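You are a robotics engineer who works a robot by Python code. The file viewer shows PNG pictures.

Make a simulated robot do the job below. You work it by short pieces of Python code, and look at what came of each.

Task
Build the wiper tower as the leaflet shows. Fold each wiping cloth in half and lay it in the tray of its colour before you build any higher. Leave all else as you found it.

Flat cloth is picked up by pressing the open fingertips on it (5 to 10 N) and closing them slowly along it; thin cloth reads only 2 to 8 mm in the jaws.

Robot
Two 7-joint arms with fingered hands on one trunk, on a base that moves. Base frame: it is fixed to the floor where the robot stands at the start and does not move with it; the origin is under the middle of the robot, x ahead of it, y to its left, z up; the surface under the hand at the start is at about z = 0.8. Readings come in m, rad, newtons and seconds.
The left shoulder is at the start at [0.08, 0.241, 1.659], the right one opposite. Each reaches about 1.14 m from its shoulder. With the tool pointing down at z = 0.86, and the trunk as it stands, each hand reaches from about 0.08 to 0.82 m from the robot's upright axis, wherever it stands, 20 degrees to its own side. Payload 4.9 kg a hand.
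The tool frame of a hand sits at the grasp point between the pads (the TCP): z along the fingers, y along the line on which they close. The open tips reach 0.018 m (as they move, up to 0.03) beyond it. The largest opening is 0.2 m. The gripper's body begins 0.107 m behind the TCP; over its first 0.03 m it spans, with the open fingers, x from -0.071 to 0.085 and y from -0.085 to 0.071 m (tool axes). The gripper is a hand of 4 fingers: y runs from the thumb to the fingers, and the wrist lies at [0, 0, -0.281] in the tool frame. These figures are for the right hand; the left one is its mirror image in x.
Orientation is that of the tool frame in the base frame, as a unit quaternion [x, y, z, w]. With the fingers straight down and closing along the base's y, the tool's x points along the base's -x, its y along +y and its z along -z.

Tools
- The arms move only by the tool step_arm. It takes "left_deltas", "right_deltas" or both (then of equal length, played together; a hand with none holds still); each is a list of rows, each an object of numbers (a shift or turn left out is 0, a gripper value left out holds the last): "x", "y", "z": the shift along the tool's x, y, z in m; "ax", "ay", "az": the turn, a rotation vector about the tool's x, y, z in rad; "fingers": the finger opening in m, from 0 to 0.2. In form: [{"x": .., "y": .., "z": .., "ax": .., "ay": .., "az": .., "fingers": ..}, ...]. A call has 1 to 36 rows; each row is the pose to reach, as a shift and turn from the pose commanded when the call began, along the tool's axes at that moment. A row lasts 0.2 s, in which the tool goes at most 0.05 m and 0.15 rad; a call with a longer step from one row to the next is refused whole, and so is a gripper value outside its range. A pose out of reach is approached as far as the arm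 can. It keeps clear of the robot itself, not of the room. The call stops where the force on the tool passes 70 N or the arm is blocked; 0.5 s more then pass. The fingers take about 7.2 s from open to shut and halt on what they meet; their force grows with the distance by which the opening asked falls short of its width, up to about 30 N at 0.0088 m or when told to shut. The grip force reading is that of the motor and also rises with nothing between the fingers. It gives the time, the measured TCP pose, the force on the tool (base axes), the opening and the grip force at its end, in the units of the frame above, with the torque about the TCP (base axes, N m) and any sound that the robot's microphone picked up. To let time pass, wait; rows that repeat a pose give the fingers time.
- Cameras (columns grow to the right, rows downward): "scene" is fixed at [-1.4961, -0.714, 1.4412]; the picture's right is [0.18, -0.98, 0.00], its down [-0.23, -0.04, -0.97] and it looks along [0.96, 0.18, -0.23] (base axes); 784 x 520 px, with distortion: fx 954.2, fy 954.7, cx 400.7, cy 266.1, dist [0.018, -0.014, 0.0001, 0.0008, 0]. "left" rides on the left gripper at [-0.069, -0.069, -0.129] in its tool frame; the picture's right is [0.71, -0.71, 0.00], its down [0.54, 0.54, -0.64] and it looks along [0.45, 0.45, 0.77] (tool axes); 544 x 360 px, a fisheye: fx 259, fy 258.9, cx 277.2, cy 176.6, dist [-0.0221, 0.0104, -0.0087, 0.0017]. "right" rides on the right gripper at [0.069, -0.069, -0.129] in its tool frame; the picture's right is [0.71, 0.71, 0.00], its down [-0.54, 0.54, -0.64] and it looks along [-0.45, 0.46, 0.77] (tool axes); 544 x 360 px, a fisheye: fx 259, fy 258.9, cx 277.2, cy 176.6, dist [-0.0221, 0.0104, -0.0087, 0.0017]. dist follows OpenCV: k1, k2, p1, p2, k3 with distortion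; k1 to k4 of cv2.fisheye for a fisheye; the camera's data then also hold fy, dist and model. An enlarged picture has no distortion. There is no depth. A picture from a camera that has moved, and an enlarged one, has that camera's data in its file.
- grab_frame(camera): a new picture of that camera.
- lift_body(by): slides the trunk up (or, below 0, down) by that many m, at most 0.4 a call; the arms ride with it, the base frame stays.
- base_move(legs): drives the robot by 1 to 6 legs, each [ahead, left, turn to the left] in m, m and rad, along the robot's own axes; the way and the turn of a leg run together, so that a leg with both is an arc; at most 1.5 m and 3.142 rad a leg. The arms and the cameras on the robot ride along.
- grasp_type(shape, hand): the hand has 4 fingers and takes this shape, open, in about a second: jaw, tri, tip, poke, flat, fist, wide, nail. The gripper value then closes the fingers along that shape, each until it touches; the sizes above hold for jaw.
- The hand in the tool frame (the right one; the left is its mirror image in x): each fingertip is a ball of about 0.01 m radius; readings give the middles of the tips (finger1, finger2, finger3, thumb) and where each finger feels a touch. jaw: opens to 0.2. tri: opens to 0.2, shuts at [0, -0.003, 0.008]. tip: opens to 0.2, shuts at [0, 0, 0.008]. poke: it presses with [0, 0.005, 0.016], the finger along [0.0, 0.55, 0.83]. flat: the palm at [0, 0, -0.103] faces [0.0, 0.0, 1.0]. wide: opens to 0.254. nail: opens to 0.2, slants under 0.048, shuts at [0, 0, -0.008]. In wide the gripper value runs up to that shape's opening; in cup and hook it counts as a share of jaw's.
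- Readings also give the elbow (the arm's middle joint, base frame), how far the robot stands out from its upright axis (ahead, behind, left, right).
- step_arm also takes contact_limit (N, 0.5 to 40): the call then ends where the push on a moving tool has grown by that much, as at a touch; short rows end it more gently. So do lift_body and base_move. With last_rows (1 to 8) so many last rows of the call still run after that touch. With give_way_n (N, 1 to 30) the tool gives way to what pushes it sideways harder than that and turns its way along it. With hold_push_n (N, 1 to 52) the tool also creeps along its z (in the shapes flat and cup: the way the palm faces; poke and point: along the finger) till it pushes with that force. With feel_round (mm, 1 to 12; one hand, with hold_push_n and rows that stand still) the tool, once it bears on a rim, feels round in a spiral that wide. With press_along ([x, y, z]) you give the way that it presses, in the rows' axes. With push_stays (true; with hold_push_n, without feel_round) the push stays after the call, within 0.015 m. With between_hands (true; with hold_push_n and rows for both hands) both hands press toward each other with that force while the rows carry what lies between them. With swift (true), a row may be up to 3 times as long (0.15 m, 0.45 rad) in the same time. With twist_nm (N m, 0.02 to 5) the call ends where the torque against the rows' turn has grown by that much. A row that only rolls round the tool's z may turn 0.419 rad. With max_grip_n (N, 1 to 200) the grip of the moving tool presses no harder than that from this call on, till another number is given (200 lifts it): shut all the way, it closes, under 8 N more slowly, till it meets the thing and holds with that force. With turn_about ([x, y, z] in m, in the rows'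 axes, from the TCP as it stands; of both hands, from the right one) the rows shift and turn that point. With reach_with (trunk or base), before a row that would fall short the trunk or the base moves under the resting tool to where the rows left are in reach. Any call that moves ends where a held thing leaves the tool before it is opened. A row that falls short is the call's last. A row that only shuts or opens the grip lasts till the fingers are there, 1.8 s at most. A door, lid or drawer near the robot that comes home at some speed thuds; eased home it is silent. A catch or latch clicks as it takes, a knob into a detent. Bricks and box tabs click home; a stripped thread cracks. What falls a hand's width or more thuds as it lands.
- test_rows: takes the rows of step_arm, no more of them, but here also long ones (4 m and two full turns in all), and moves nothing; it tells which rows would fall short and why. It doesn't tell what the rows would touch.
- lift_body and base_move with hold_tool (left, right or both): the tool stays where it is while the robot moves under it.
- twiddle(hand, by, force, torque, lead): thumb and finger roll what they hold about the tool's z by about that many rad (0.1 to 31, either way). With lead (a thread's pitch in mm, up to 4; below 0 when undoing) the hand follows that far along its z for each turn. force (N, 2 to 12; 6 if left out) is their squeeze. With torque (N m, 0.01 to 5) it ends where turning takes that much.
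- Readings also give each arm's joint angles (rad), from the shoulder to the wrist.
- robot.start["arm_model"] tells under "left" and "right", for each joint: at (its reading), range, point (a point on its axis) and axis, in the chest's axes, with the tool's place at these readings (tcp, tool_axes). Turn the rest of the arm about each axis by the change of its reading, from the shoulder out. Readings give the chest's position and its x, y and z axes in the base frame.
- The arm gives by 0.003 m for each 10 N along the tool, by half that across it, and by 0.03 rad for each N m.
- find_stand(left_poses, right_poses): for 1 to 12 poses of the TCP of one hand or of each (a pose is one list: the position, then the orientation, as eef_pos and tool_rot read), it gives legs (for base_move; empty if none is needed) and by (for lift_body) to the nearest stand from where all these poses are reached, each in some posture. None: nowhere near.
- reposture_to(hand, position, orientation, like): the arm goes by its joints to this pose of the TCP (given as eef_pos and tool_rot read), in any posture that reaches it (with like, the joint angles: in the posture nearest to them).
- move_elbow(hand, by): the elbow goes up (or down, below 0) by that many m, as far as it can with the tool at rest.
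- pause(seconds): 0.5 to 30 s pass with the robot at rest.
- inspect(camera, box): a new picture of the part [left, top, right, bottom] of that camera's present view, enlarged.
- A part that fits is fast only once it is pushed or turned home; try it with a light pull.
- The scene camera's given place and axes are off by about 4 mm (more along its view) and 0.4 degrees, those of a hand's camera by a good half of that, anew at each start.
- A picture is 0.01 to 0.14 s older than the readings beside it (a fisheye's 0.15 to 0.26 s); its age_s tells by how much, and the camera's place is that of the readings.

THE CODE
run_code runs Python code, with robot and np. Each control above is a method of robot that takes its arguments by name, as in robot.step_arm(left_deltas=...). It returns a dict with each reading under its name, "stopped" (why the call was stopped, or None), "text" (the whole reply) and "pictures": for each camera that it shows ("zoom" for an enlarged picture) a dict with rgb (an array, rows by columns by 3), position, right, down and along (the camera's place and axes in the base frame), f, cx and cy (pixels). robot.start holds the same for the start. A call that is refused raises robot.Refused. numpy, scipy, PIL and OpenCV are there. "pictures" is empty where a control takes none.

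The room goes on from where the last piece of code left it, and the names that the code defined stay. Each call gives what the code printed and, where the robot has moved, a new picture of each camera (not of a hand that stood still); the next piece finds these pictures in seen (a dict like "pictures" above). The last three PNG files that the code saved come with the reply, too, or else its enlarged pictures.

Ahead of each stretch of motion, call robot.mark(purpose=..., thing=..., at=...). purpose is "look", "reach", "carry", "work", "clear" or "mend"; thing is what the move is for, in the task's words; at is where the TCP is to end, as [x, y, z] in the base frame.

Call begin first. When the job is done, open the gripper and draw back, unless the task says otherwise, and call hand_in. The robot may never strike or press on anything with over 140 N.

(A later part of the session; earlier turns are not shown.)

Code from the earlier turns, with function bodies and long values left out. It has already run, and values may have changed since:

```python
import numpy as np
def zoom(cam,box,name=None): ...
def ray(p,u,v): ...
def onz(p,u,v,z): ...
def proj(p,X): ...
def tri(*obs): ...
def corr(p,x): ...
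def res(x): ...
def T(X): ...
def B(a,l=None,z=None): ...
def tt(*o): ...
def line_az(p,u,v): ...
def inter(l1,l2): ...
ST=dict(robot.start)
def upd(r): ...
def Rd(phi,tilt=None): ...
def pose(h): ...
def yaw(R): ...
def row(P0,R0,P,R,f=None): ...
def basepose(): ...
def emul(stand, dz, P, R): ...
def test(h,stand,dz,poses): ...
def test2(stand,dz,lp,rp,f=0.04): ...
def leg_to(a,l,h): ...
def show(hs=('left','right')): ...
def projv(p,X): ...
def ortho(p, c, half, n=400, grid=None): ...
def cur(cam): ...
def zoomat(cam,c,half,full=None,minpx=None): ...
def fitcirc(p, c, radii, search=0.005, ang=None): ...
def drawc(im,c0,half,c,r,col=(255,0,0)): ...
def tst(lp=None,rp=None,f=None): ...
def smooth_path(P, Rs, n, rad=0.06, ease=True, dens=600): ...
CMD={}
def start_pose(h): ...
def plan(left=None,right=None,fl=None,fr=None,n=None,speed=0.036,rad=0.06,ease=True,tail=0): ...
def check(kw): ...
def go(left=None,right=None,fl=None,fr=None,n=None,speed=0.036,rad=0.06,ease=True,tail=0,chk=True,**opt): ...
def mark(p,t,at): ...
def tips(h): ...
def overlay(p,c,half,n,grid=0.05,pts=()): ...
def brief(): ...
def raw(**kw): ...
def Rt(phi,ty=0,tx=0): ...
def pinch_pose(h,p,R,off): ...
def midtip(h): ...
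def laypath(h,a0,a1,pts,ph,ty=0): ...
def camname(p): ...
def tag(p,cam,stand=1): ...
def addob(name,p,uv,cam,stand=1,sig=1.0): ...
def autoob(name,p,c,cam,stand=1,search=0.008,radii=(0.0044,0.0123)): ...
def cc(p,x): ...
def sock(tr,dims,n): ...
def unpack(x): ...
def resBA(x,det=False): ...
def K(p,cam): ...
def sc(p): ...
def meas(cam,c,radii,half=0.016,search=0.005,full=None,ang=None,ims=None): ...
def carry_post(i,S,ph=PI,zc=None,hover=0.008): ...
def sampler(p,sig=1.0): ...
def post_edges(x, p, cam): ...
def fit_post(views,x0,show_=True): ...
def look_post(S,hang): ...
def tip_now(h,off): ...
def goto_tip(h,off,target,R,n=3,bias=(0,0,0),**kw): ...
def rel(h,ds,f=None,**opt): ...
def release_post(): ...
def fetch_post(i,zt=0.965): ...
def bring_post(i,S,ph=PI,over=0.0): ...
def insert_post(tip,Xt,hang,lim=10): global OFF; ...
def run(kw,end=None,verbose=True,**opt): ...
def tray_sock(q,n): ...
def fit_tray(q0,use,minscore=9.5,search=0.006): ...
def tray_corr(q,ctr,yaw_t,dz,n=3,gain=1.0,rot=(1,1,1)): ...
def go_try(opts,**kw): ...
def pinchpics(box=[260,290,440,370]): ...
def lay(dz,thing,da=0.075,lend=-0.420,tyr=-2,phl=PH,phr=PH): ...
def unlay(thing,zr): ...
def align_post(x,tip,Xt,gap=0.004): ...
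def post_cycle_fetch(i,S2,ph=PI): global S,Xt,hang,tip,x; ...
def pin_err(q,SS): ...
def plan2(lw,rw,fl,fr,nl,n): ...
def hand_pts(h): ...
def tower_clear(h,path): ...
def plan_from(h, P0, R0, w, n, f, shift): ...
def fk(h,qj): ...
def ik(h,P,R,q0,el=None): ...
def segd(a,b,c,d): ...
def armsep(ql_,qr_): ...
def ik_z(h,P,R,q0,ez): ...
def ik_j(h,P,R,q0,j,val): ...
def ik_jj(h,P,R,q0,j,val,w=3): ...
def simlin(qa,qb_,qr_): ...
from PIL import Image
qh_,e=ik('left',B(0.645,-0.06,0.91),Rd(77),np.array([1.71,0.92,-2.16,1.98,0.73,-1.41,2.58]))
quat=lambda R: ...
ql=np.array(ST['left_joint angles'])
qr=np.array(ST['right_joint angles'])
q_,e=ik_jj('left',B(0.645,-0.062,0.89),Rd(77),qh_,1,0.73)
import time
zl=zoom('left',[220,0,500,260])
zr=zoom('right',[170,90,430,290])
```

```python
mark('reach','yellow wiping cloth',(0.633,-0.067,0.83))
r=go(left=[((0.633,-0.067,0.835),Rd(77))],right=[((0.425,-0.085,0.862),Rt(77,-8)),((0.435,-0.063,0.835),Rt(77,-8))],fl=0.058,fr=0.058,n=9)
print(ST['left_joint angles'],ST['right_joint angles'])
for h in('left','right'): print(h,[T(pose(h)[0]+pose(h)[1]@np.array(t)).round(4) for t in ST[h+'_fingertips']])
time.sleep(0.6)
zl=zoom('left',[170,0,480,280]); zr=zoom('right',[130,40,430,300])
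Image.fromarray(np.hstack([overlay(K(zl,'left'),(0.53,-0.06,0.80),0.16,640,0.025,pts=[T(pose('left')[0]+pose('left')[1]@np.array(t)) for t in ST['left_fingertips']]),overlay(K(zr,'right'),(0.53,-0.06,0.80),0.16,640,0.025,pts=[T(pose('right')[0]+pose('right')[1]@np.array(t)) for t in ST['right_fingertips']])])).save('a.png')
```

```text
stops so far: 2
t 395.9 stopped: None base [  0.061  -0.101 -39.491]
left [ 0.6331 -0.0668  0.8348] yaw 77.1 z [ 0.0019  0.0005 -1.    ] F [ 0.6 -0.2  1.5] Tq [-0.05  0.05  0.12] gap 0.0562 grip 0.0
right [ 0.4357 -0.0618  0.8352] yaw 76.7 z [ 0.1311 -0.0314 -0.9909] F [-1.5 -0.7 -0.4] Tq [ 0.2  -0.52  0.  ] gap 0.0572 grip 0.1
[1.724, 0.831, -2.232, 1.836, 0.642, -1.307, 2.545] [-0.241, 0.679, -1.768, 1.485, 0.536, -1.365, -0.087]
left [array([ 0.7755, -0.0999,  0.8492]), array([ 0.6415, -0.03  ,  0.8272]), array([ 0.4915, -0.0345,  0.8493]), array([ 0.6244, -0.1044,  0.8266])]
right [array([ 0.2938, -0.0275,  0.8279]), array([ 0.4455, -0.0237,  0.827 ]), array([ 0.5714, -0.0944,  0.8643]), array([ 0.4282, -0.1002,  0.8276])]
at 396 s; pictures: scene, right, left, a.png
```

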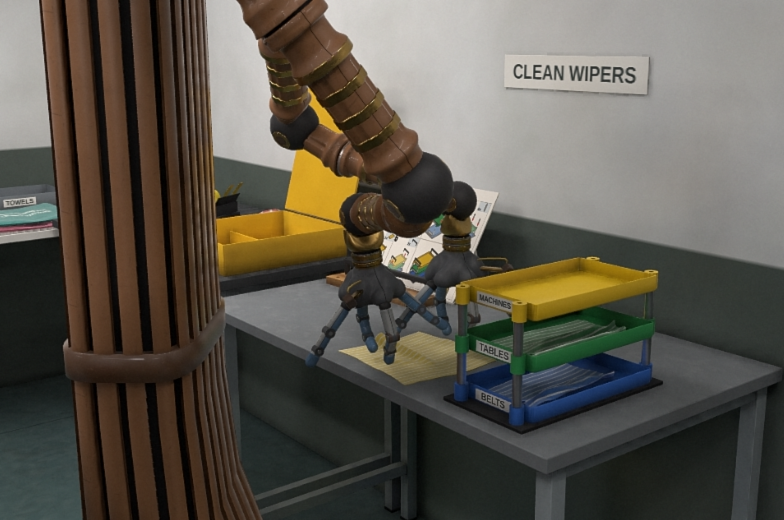

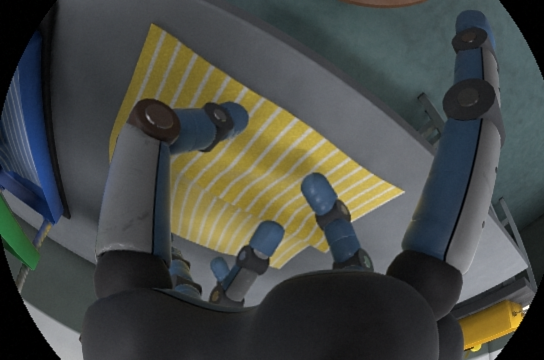

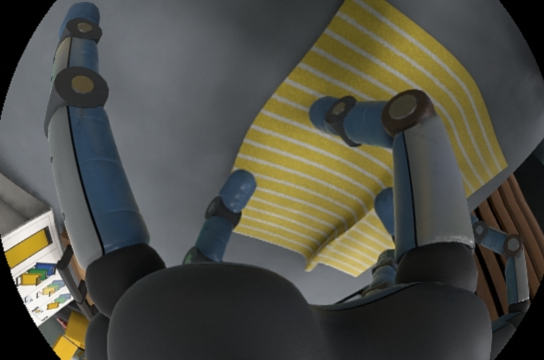

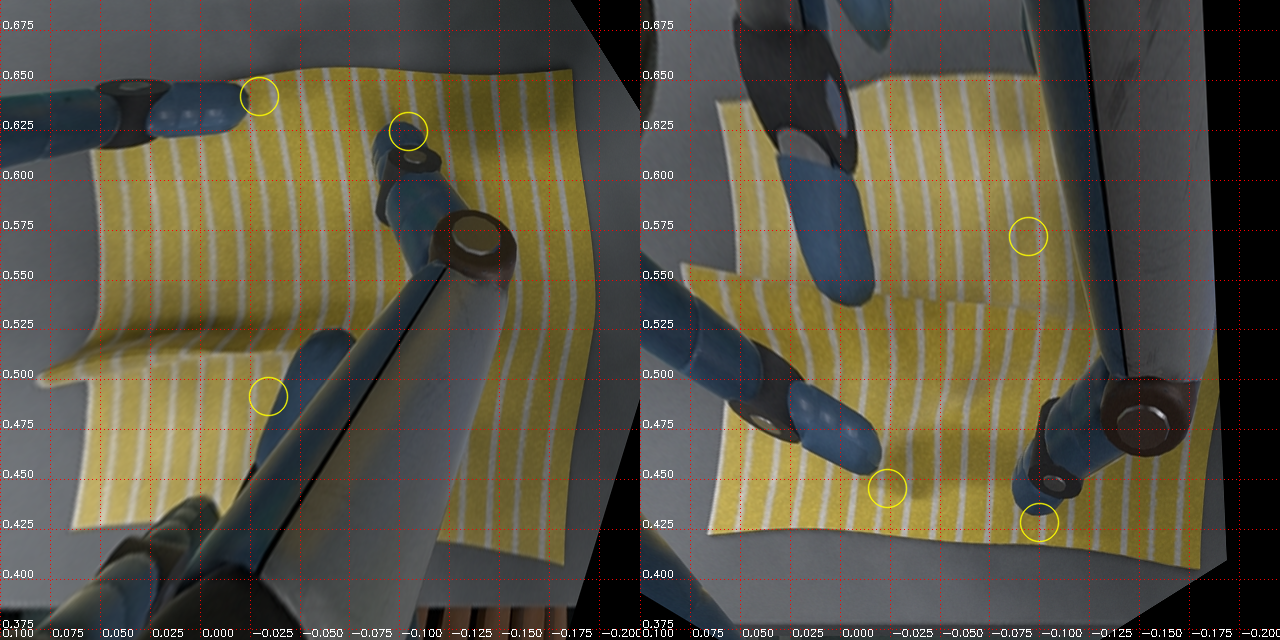

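```python
mark('work','yellow wiping cloth',(0.643,-0.067,0.819))
r=go(left=[((0.631,-0.067,0.8205),Rd(77))],right=[((0.435,-0.063,0.8205),Rt(77,-8))],n=4)
Pl,Rl=start_pose('left');Pr,Rr=start_pose('right')
fr_=[0,0,0,0.25,0.5,0.75,1,1]
r=raw(left_deltas=[row(Pl,Rl,Pl+B(0.010*s,0,0),Rl,None) for s in fr_],right_deltas=[row(Pr,Rr,Pr+B(-0.003*s,0,0),Rr,None) for s in fr_],hold_push_n=6)
show()
time.sleep(0.6)
zl=zoom('left',[170,0,520,280]); zr=zoom('right',[110,0,430,300])
Image.fromarray(np.hstack([overlay(K(zl,'left'),(0.53,-0.06,0.80),0.16,640,0.025,pts=[T(pose('left')[0]+pose('left')[1]@np.array(t)) for t in ST['left_fingertips']]),overlay(K(zr,'right'),(0.53,-0.06,0.80),0.16,640,0.025,pts=[T(pose('right')[0]+pose('right')[1]@np.array(t)) for t in ST['right_fingertips']])])).save('a.png')
```

```text
stops so far: 2
t 397.0 stopped: None base [  0.061  -0.101 -39.491]
left [ 0.6306 -0.0666  0.8204] yaw 77.1 z [-0.0005  0.0019 -1.    ] F [-0.5 -0.7  2. ] Tq [ 0.03 -0.17  0.07] gap 0.0562 grip 0.2
right [ 0.4359 -0.0626  0.8212] yaw 76.8 z [ 0.133  -0.0307 -0.9906] F [-0.6 -0.2  1. ] Tq [-0.11 -0.24 -0.04] gap 0.0572 grip 0.1
t 399.1 None ['right_touch: [-, [0.0044, 0.0369, 0.0188], -, [0.0057, -0.0406, 0.0188]]']
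   l z 0.8193 Fz 7.1 gap 0.0583 grip 0.1 [0.0019, 0.0386, 0.0079] [0.0001, -0.0386, 0.0082] spare -0.1462
   r z 0.8200 Fz 5.0 gap 0.0578 grip 0.1 [-0.0005, 0.0383, 0.0079] [-0.0004, -0.0381, 0.0083] spare 0.1456
t 399.1 stopped: None base [  0.061  -0.101 -39.491]
left [ 0.639  -0.067   0.8193] yaw 77.3 z [-0.0044  0.001  -1.    ] F [-4.9 -0.8  7.1] Tq [ 0.32 -0.24  0.19] gap 0.0583 grip 0.1
right [ 0.4338 -0.0622  0.82  ] yaw 76.8 z [ 0.1354 -0.0322 -0.9903] F [ 2.9 -1.5  5. ] Tq [-0.03  0.02 -0.03] gap 0.0578 grip 0.1
at 399 s; pictures: scene, right, left, a.png
```

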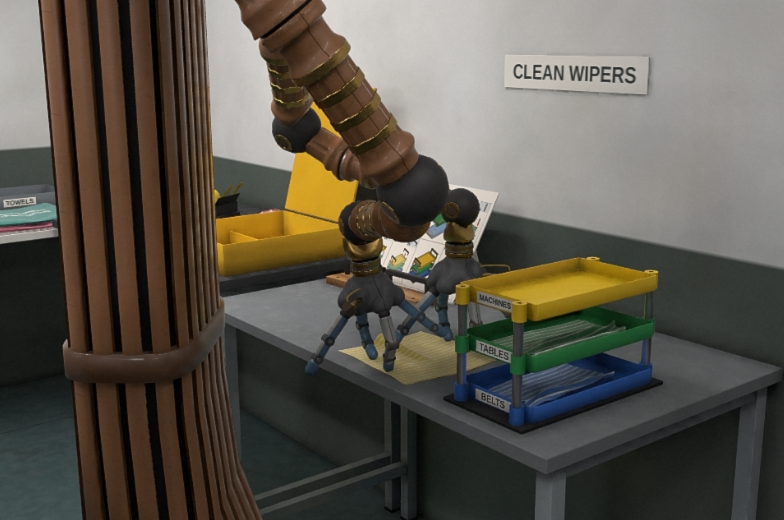

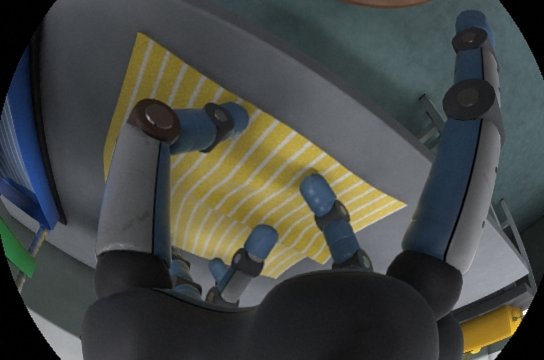

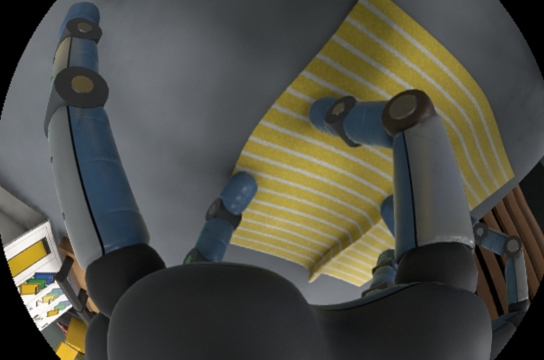

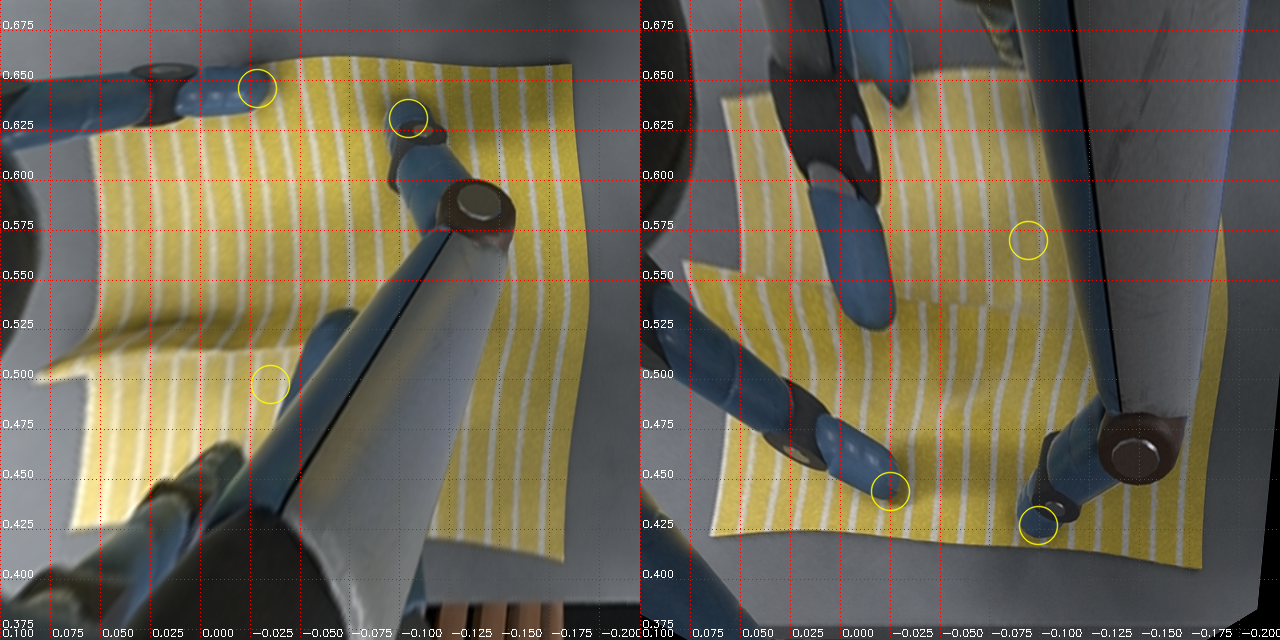

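```python
mark('work','yellow wiping cloth',(0.639,-0.067,0.819))
r=raw(left_deltas=[{'fingers':0.0}]*3,right_deltas=[{'fingers':0.0}]*3,hold_push_n=6,max_grip_n=6)
time.sleep(0.6)
pinchpics([300,300,470,390])
```

```text
t 402.6 None ['right_touch: [-, [0.0055, 0.0141, 0.0218], -, -]']
   l z 0.8175 Fz 4.7 gap 0.016 grip 6.4 [0.0004, 0.0262, 0.0047] [0.0001, 0.0036, 0.0067] spare -0.1242
   r z 0.8230 Fz 6.4 gap 0.0 grip 5.7 [-0.0016, 0.0139, 0.0109] [-0.0006, -0.0063, 0.0112] spare 0.1263
at 404 s; pictures: scene, right, left, a.png, b.png
```

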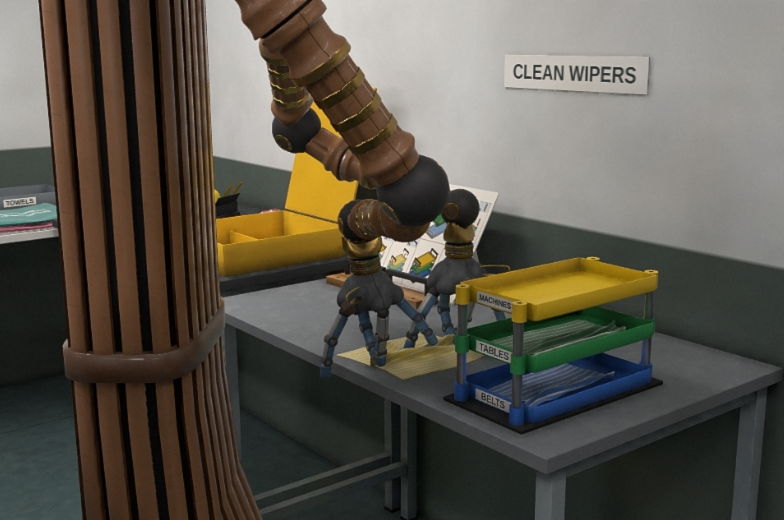

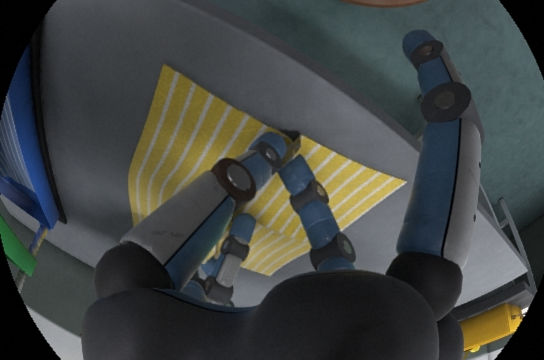

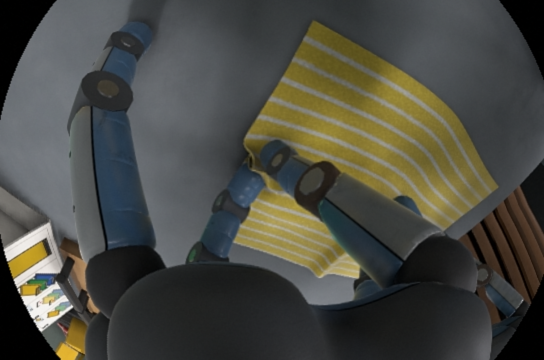

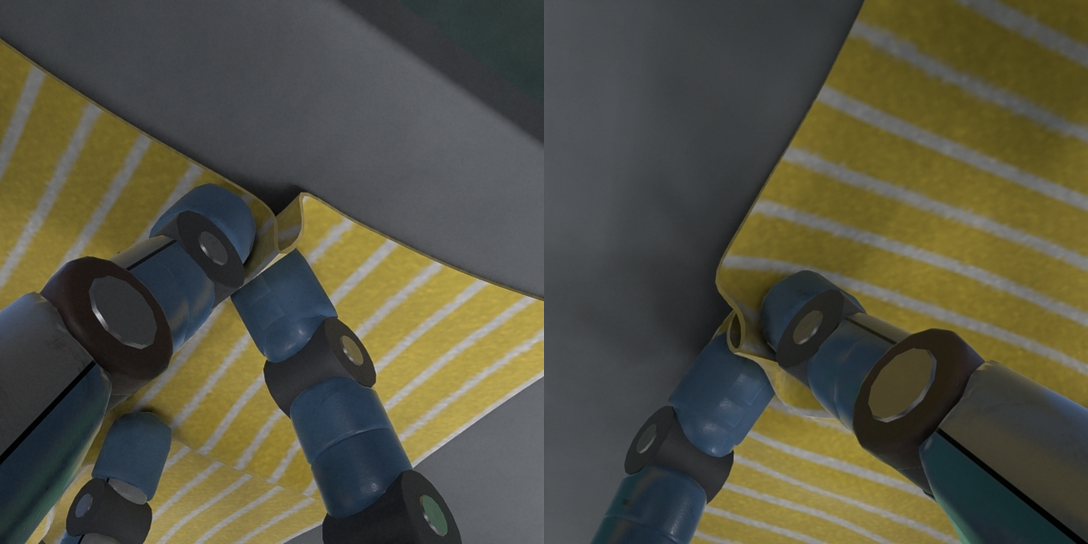

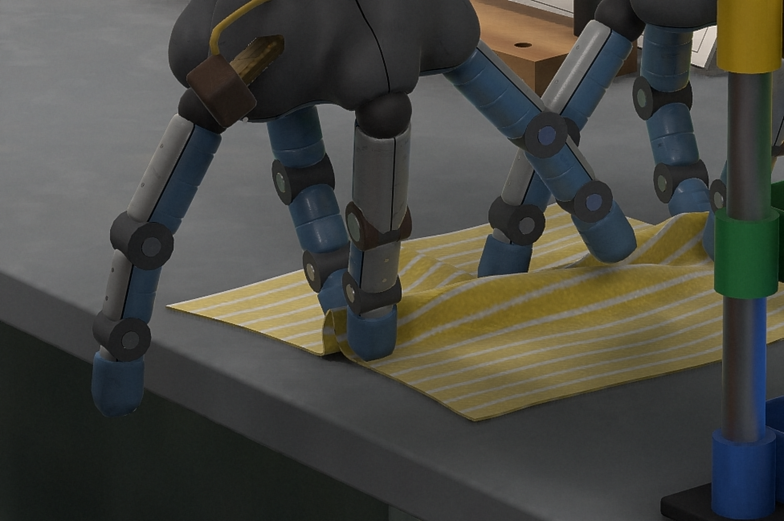

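```python
mark('carry','yellow wiping cloth',(0.639,-0.067,0.85))
Pl,Rl=pose('left');Pr,Rr=pose('right')
dzs=[0.0012,0.0015,0.0015]
r=raw(left_deltas=[row(Pl,Rl,Pl+B(0,0,d),Rl,0.0) for d in dzs],right_deltas=[row(Pr,Rr,Pr+B(0,0,d),Rr,0.0) for d in dzs],max_grip_n=9)
time.sleep(0.6)
pinchpics([300,300,470,390])
```

```text
t 404.8 None ['right_touch: [-, [0.0045, 0.0142, 0.0227], -, -]']
   l z 0.8180 Fz 1.9 gap 0.0129 grip 9.0 [0.0002, 0.0258, 0.0043] [0.0008, 0.0051, 0.0062] spare -0.1161
   r z 0.8231 Fz 2.4 gap 0.0 grip 9.2 [-0.0016, 0.0139, 0.0109] [0.0004, -0.0045, 0.0117] spare 0.1169
at 406 s; pictures: scene, a.png, b.png
```

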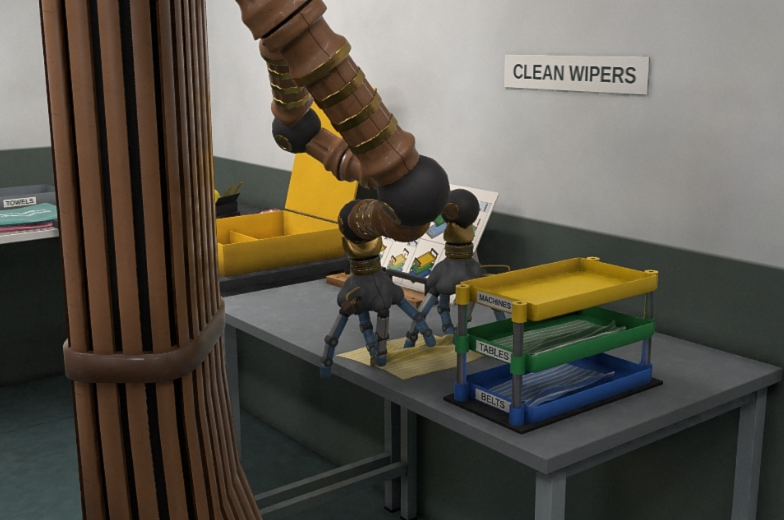

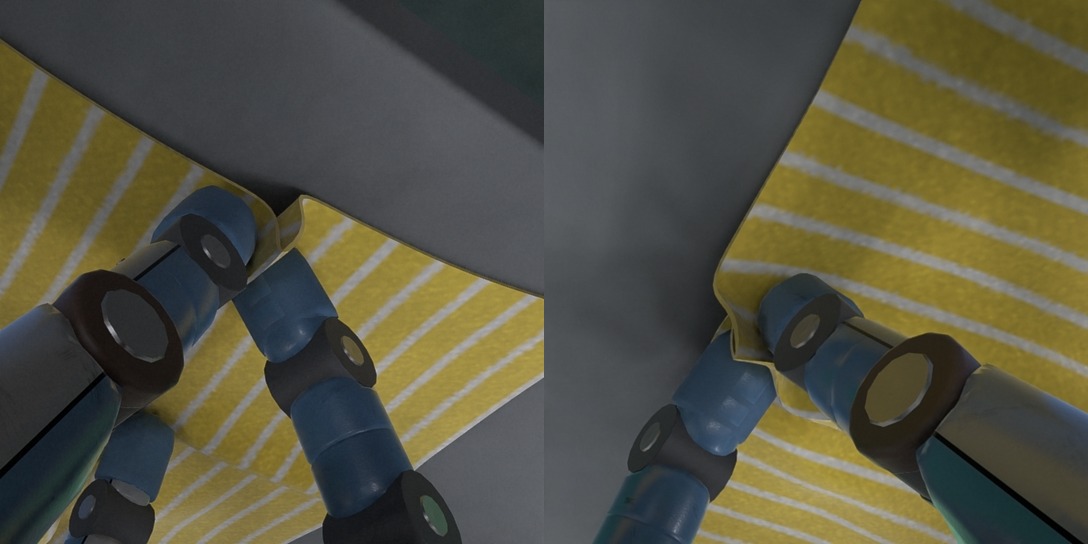

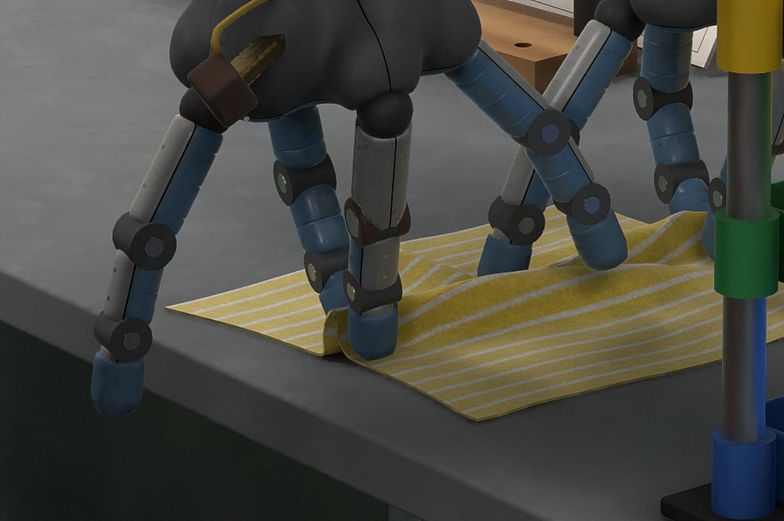

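```python
Pl,Rl=pose('left');Pr,Rr=pose('right')
dzs=[0.003,0.008,0.016,0.024,0.03]
r=raw(left_deltas=[row(Pl,Rl,Pl+B(0,0,d),Rl,None) for d in dzs],right_deltas=[row(Pr,Rr,Pr+B(0,0,d),Rr,None) for d in dzs])
time.sleep(0.6)
pinchpics([300,300,470,390])
```

```text
t 410.9 None []
   l z 0.8477 Fz -0.6 gap 0.0129 grip 9.2 [0.0002, 0.0258, 0.0043] [0.0008, 0.0051, 0.0062] spare -0.1161
   r z 0.8526 Fz -0.5 gap 0.0 grip 4.0 [-0.0016, 0.0139, 0.0109] [0.0004, -0.0045, 0.0117] spare 0.1253
at 412 s; pictures: scene, right, left, a.png, b.png
```

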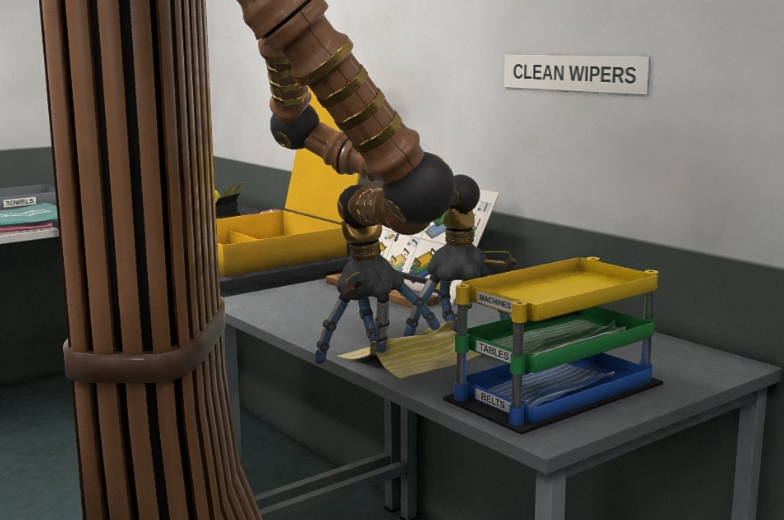

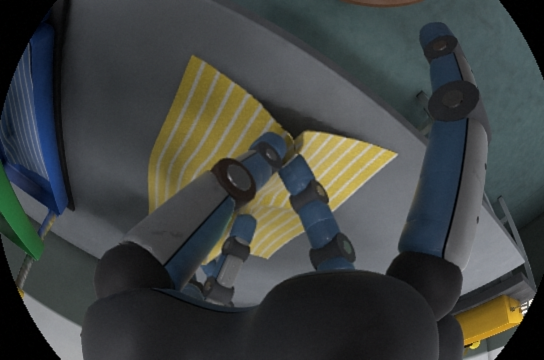

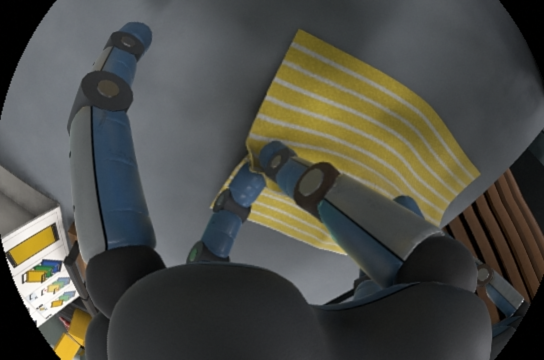

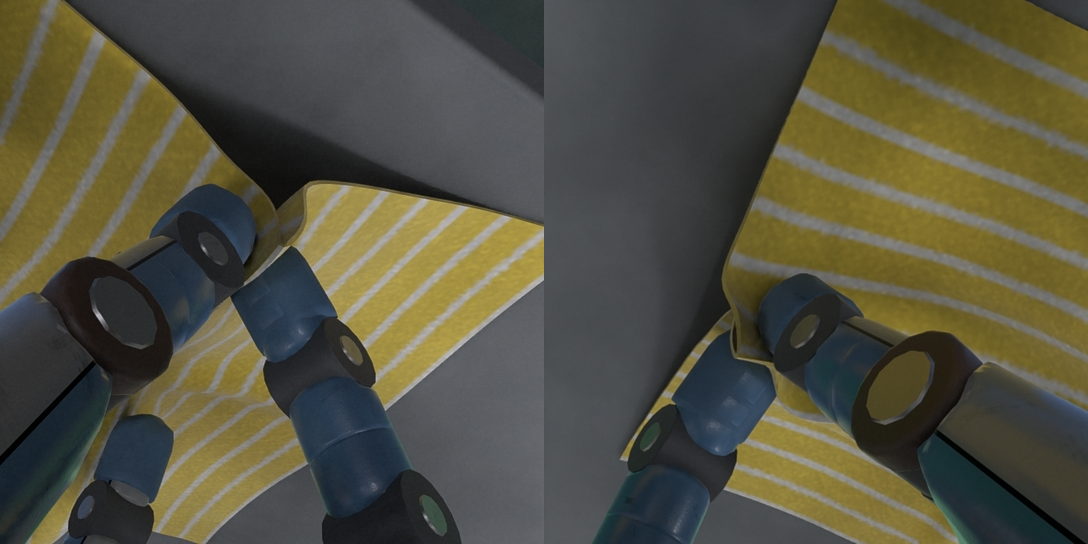

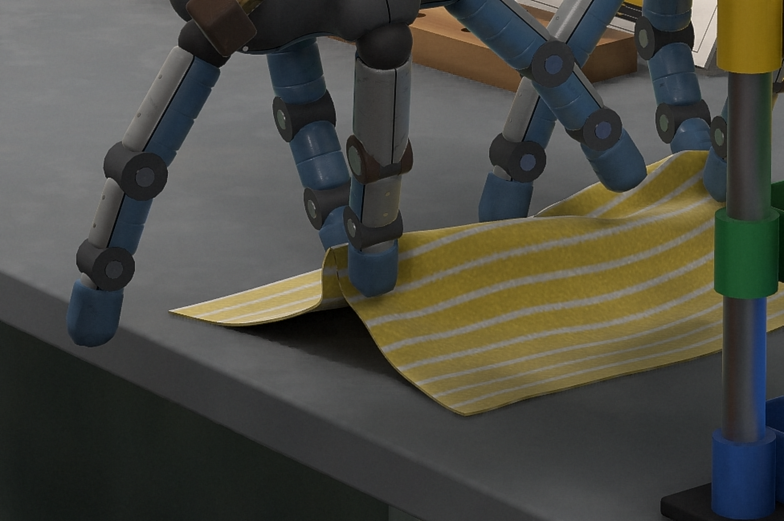

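```python
pa={h:T(pose(h)[0]+pose(h)[1]@midtip(h)) for h in('left','right')}; print(pa)
al,ar=pa['left'][0]+0.003,pa['right'][0]-0.001
lp=[pinch_pose('left',(al,-0.058,0.93),Rt(77),midtip('left')),pinch_pose('left',(al+0.005,-0.075,1.03),Rt(77),midtip('left')),pinch_pose('left',(al+0.02,-0.11,1.115),Rt(77),midtip('left'))]
rp=[pinch_pose('right',(ar,-0.058,0.93),Rt(77,-6),midtip('right')),pinch_pose('right',(ar+0.005,-0.075,1.03),Rt(77,-4),midtip('right')),pinch_pose('right',(ar+0.02,-0.11,1.115),Rt(77,-3),midtip('right'))]
kw,end=plan(left=lp,right=rp,n=16); print(check(kw))
# joints forecast
ql=np.array(ST['left_joint angles']); qr=np.array(ST['right_joint angles']); print(ql,qr)
for (p1,R1),(p2,R2) in zip(lp,rp):
    ql,e1=ik('left',B(*p1),R1,ql); qr,e2=ik('right',B(*p2),R2,qr); print(ql.round(2),qr.round(2),round(e1,3),round(e2,3),round(armsep(ql,qr)[0],3))
dz=0.18
pts=[(0.6,-0.17,0.945+dz,0),(1,-0.25,0.95+dz,0),(1,-0.30,0.927+dz,3),(1,-0.35,0.877+dz,10),(1,-0.39,0.846+dz,17),(1,-0.42,0.833+dz,20)]
for (p1,R1),(p2,R2) in zip(laypath('left',al,0.708,pts,77),laypath('right',ar,0.497,pts,77,-2)):
    ql,e1=ik('left',B(*p1),R1,ql); qr,e2=ik('right',B(*p2),R2,qr); print(ql.round(2),qr.round(2),round(e1,3),round(e2,3),round(armsep(ql,qr)[0],3))
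```

```text
{'left': array([ 0.644 , -0.0518,  0.8424]), 'right': array([ 0.4358, -0.0581,  0.8415])}
every row is in reach
[ 1.724  0.833 -2.203  1.852  0.66  -1.335  2.529] [-0.22   0.681 -1.766  1.539  0.529 -1.41  -0.084]
[ 1.71  0.89 -2.11  2.03  0.73 -1.5   2.59] [-0.18  0.75 -1.71  1.72  0.63 -1.58 -0.08] 0.0 0.0 0.215
[ 1.63  0.94 -1.94  2.19  0.86 -1.68  2.67] [-0.16  0.83 -1.6   1.88  0.77 -1.75 -0.06] 0.0 0.0 0.213
[ 1.47  0.99 -1.72  2.23  1.01 -1.81  2.77] [-0.12  0.91 -1.49  1.98  0.91 -1.87 -0.07] 0.0 0.0 0.215
[ 1.29  0.99 -1.63  2.13  1.04 -1.83  2.83] [ 0.    0.93 -1.49  1.99  0.96 -1.87 -0.17] 0.0 0.0 0.214
[ 1.06  1.02 -1.54  1.96  1.06 -1.81  2.87] [ 0.15  0.96 -1.49  1.98  0.99 -1.85 -0.32] 0.0 0.0 0.214
[ 0.9   1.02 -1.53  1.82  1.04 -1.79  2.9 ] [ 0.3   0.93 -1.53  1.98  0.98 -1.78 -0.45] 0.0 0.0 0.214
[ 0.69  1.03 -1.54  1.57  1.02 -1.78  2.9 ] [ 0.49  0.87 -1.59  1.9   1.01 -1.63 -0.66] 0.0 0.0 0.214
[ 0.48  1.05 -1.52  1.3   1.03 -1.78  2.87] [ 0.6   0.83 -1.59  1.8   1.08 -1.54 -0.86] 0.0 0.0 0.214
[ 0.34  1.06 -1.51  1.11  1.05 -1.76  2.83] [ 0.65  0.82 -1.58  1.74  1.13 -1.51 -0.97] 0.0 0.0 0.213
at 416 s; pictures: scene
```

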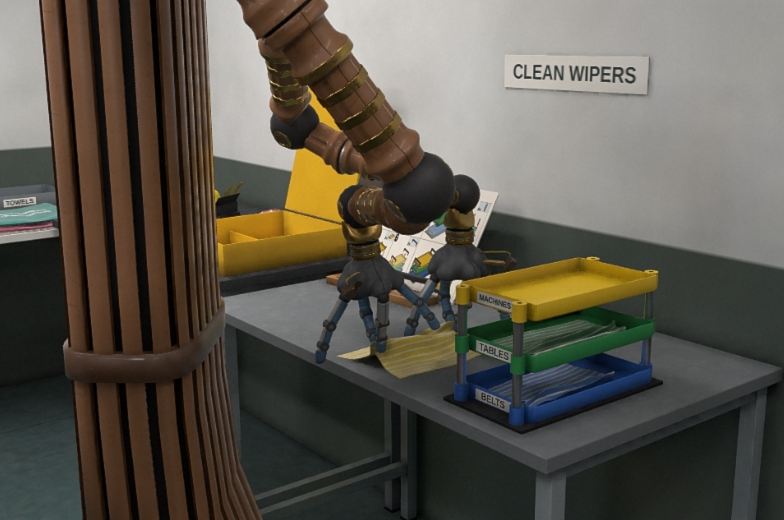

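```python
mark('carry','yellow wiping cloth',lp[-1][0])
r=go(left=lp,right=rp,n=18)
brief()
print(ST['left_joint angles'],ST['right_joint angles'])
time.sleep(0.6)
pinchpics([300,150,520,330])
```

```text
stops so far: 2
t 419.9 stopped: None base [  0.061  -0.101 -39.491]
left [ 0.665  -0.1249  1.1203] yaw 77.1 z [-0.0019 -0.0005 -1.    ] F [-0.8 -0.   0.2] Tq [ 0.04 -0.26  0.1 ] gap 0.0129 grip 9.5
right [ 0.453  -0.1142  1.1261] yaw 77.3 z [ 0.0461 -0.011  -0.9989] F [-0.1  0.6 -0.1] Tq [-0.08 -0.19 -0.04] gap 0.0 grip 4.0
   l z 1.1203 Fz 0.2 gap 0.0129 grip 9.5 [0.0002, 0.0258, 0.0043] [0.0008, 0.0051, 0.0062] spare -0.1161
   r z 1.1261 Fz -0.1 gap 0.0 grip 4.0 [-0.0016, 0.0139, 0.0109] [0.0004, -0.0045, 0.0117] spare 0.1261
[1.492, 0.97, -1.717, 2.241, 1.004, -1.829, 2.752] [-0.134, 1.075, -1.609, 1.974, 1.045, -1.728, 0.037]
at 421 s; pictures: scene, right, left, a.png, b.png
```

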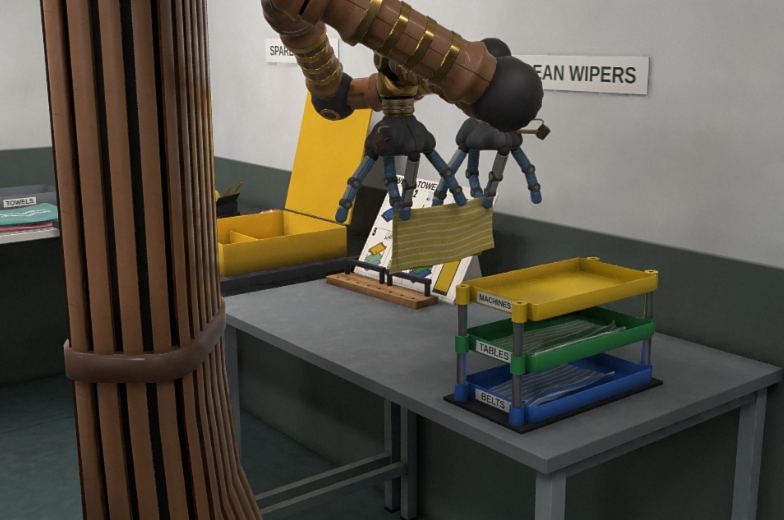

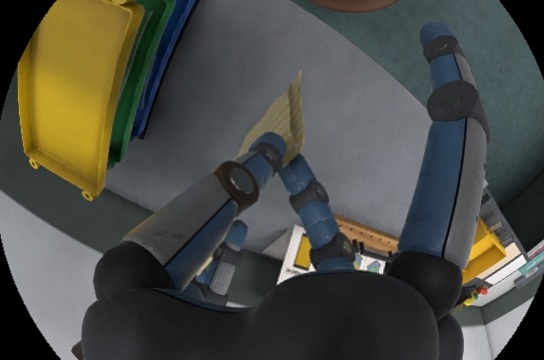

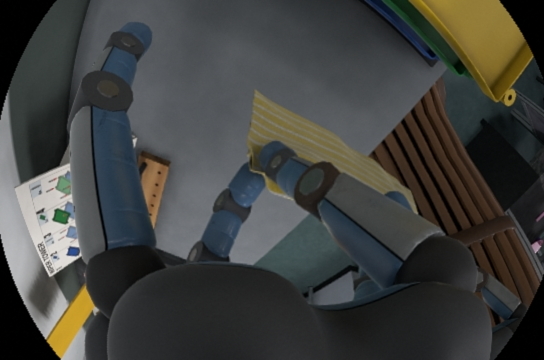

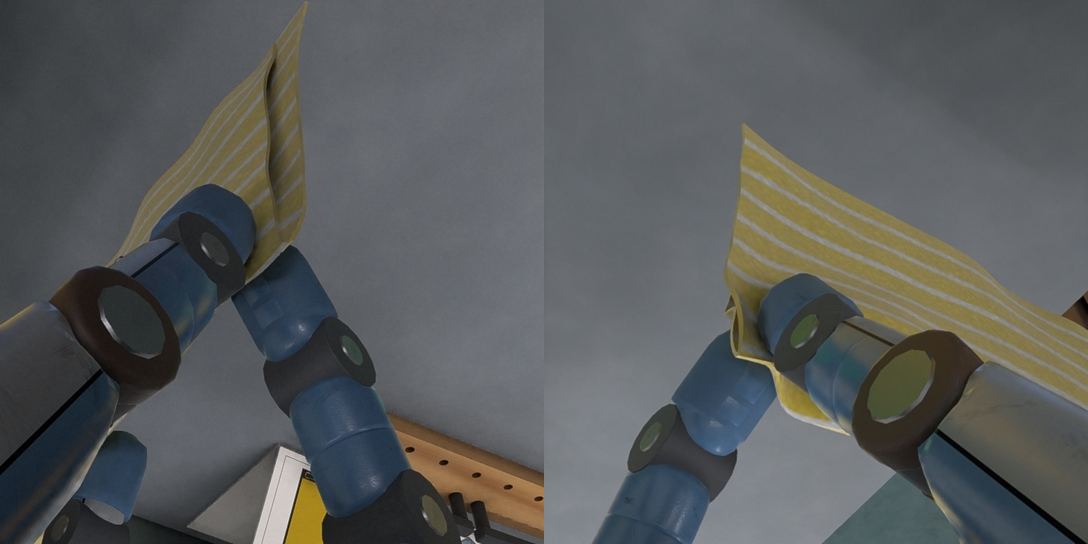

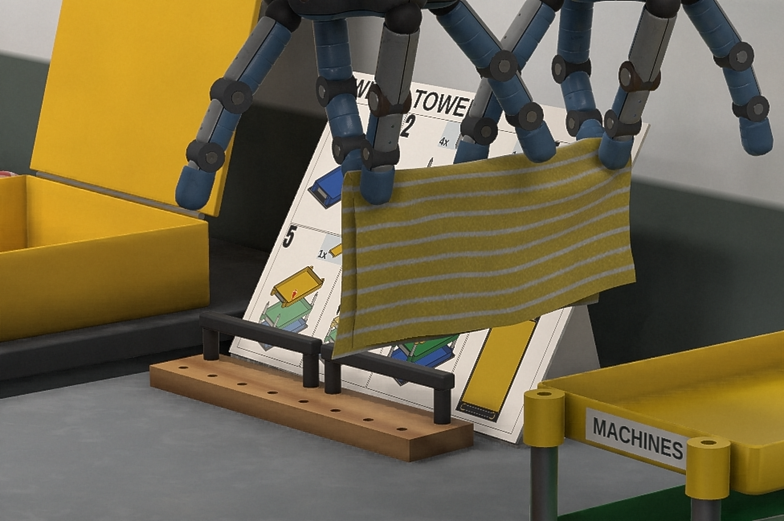

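```python
pa={h:T(pose(h)[0]+pose(h)[1]@midtip(h)) for h in('left','right')}
da=0.602-(pa['left'][0]+pa['right'][0])/2; print(da)
r=lay(0.18,'yellow wiping cloth',da=da)
brief(); print(ST['left_joint angles'],ST['right_joint angles'])
time.sleep(0.6)
zl_=zoom('left',[170,0,420,250]); zr_=zoom('right',[170,20,420,280])
Image.fromarray(np.hstack([overlay(K(zl_,'left'),(0.6,-0.385,0.993),0.18,540,0.05),overlay(K(zr_,'right'),(0.6,-0.385,0.993),0.18,540,0.05)])).save('a.png')
zoom('scene',[440,210,680,360],'b.png')
```

```text
0.04047171762076229
{'left': array([ 0.6679, -0.1097,  1.115 ]), 'right': array([ 0.4551, -0.1099,  1.1148])}
stops so far: 2
t 428.7 stopped: None base [  0.061  -0.101 -39.491]
left [ 0.7055 -0.436   1.0125] yaw 76.3 z [ 0.0002  0.3392 -0.9407] F [-2.1 -0.1  0.4] Tq [-0.12 -0.56 -0.11] gap 0.0129 grip 9.4
right [ 0.4948 -0.4285  1.021 ] yaw 76.3 z [ 0.0347  0.3353 -0.9415] F [-1.6 -0.2  0.3] Tq [-0.03 -0.47 -0.15] gap 0.0 grip 3.4
   l z 1.0125 Fz 0.4 gap 0.0129 grip 9.4 [0.0002, 0.0258, 0.0043] [0.0008, 0.0051, 0.0062] spare -0.1161
   r z 1.0210 Fz 0.3 gap 0.0 grip 3.4 [0.0003, 0.0145, 0.011] [0.0004, -0.0045, 0.0117] spare 0.1261
[0.375, 1.044, -1.485, 1.168, 1.019, -1.782, 2.836] [0.628, 0.977, -1.724, 1.756, 1.244, -1.358, -0.883]
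at 429 s; pictures: scene, right, left, a.png, b.png
```

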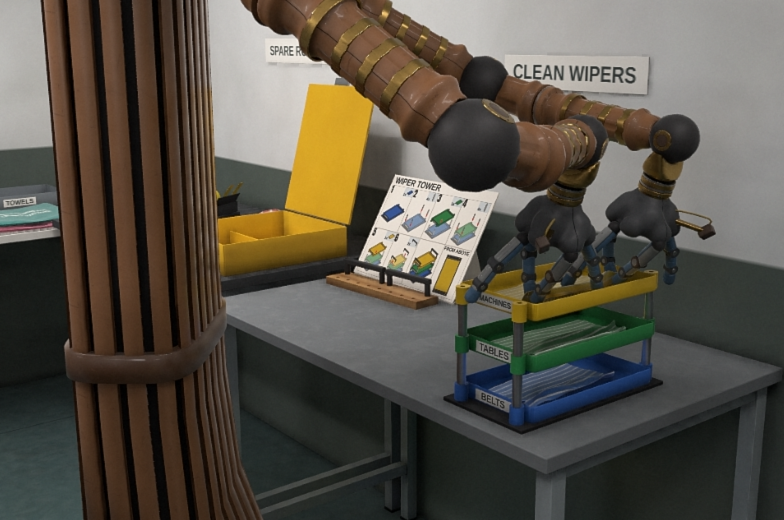

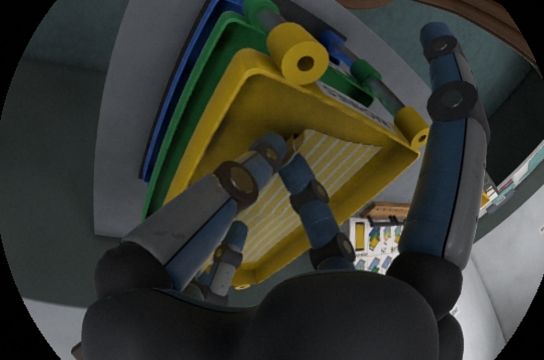

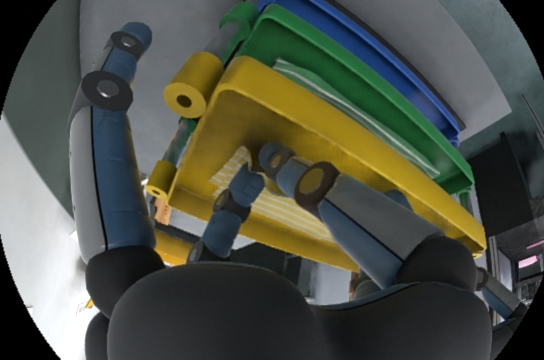

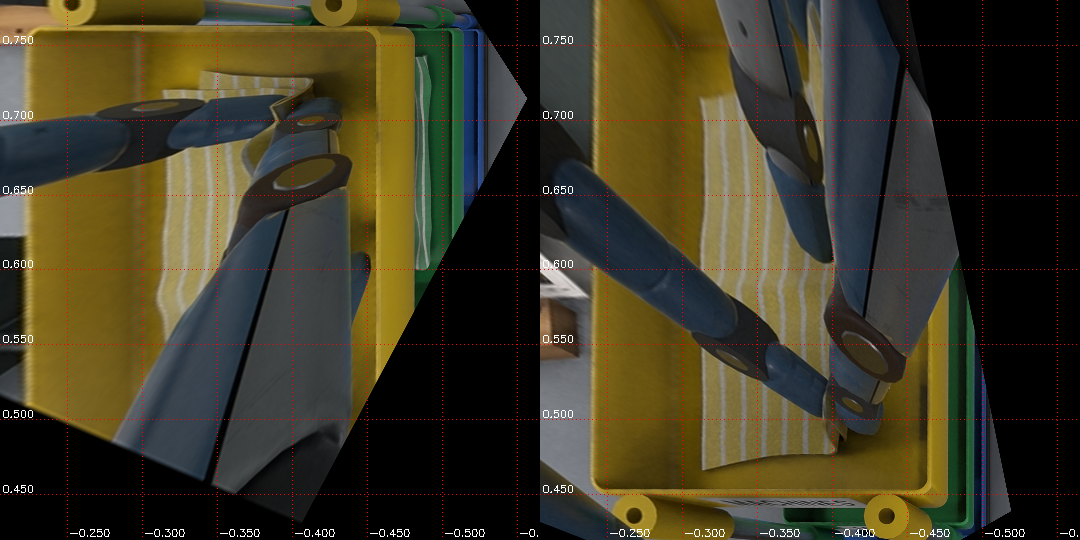

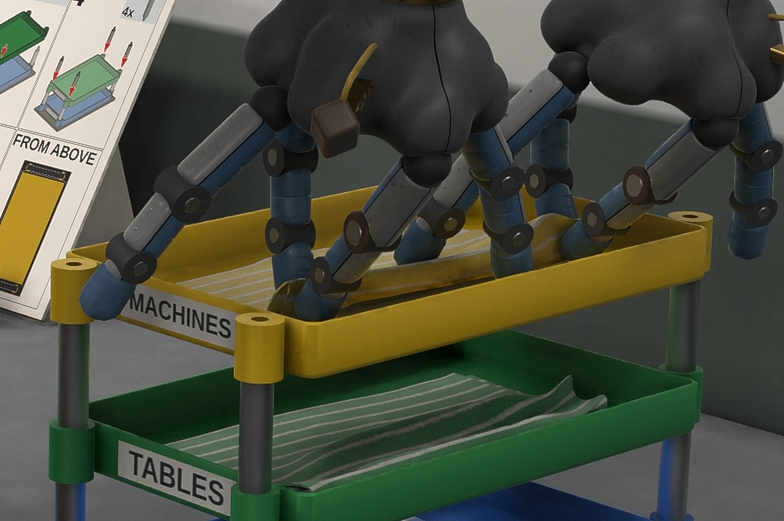

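```python
unlay('yellow wiping cloth',1.015)
show()
```

```text
stops so far: 2
t 430.8 stopped: None base [  0.061  -0.101 -39.376]
left [ 0.7054 -0.4351  1.0277] yaw 76.2 z [-0.0083  0.3413 -0.9399] F [-0.1  1.3  2. ] Tq [ 0.04 -0.32  0.01] gap 0.0505 grip 0.1
right [ 0.4958 -0.4263  1.0299] yaw 76.3 z [ 0.0347  0.3353 -0.9415] F [-0.5  0.5 -1.1] Tq [-0.21 -0.24 -0.15] gap 0.0412 grip 0.0
stops so far: 2
t 433.5 stopped: None base [  0.061  -0.101 -39.491]
left [ 0.7056 -0.4362  1.1213] yaw 76.6 z [-0.0058 -0.0014 -1.    ] F [-0.5  0.4  0. ] Tq [-0.09 -0.2  -0.02] gap 0.041 grip 0.1
right [ 0.4761 -0.4486  1.13  ] yaw 77.0 z [ 0.001   0.0044 -1.    ] F [-0.3  0.4 -1.1] Tq [-0.01 -0.22 -0.05] gap 0.042 grip 0.1
t 433.5 stopped: None base [  0.061  -0.101 -39.491]
left [ 0.7056 -0.4362  1.1213] yaw 76.6 z [-0.0058 -0.0014 -1.    ] F [-0.5  0.4  0. ] Tq [-0.09 -0.2  -0.02] gap 0.041 grip 0.1
right [ 0.4761 -0.4486  1.13  ] yaw 77.0 z [ 0.001   0.0044 -1.    ] F [-0.3  0.4 -1.1] Tq [-0.01 -0.22 -0.05] gap 0.042 grip 0.1
at 434 s; pictures: scene, right, left, b.png, a.png, c.png
```

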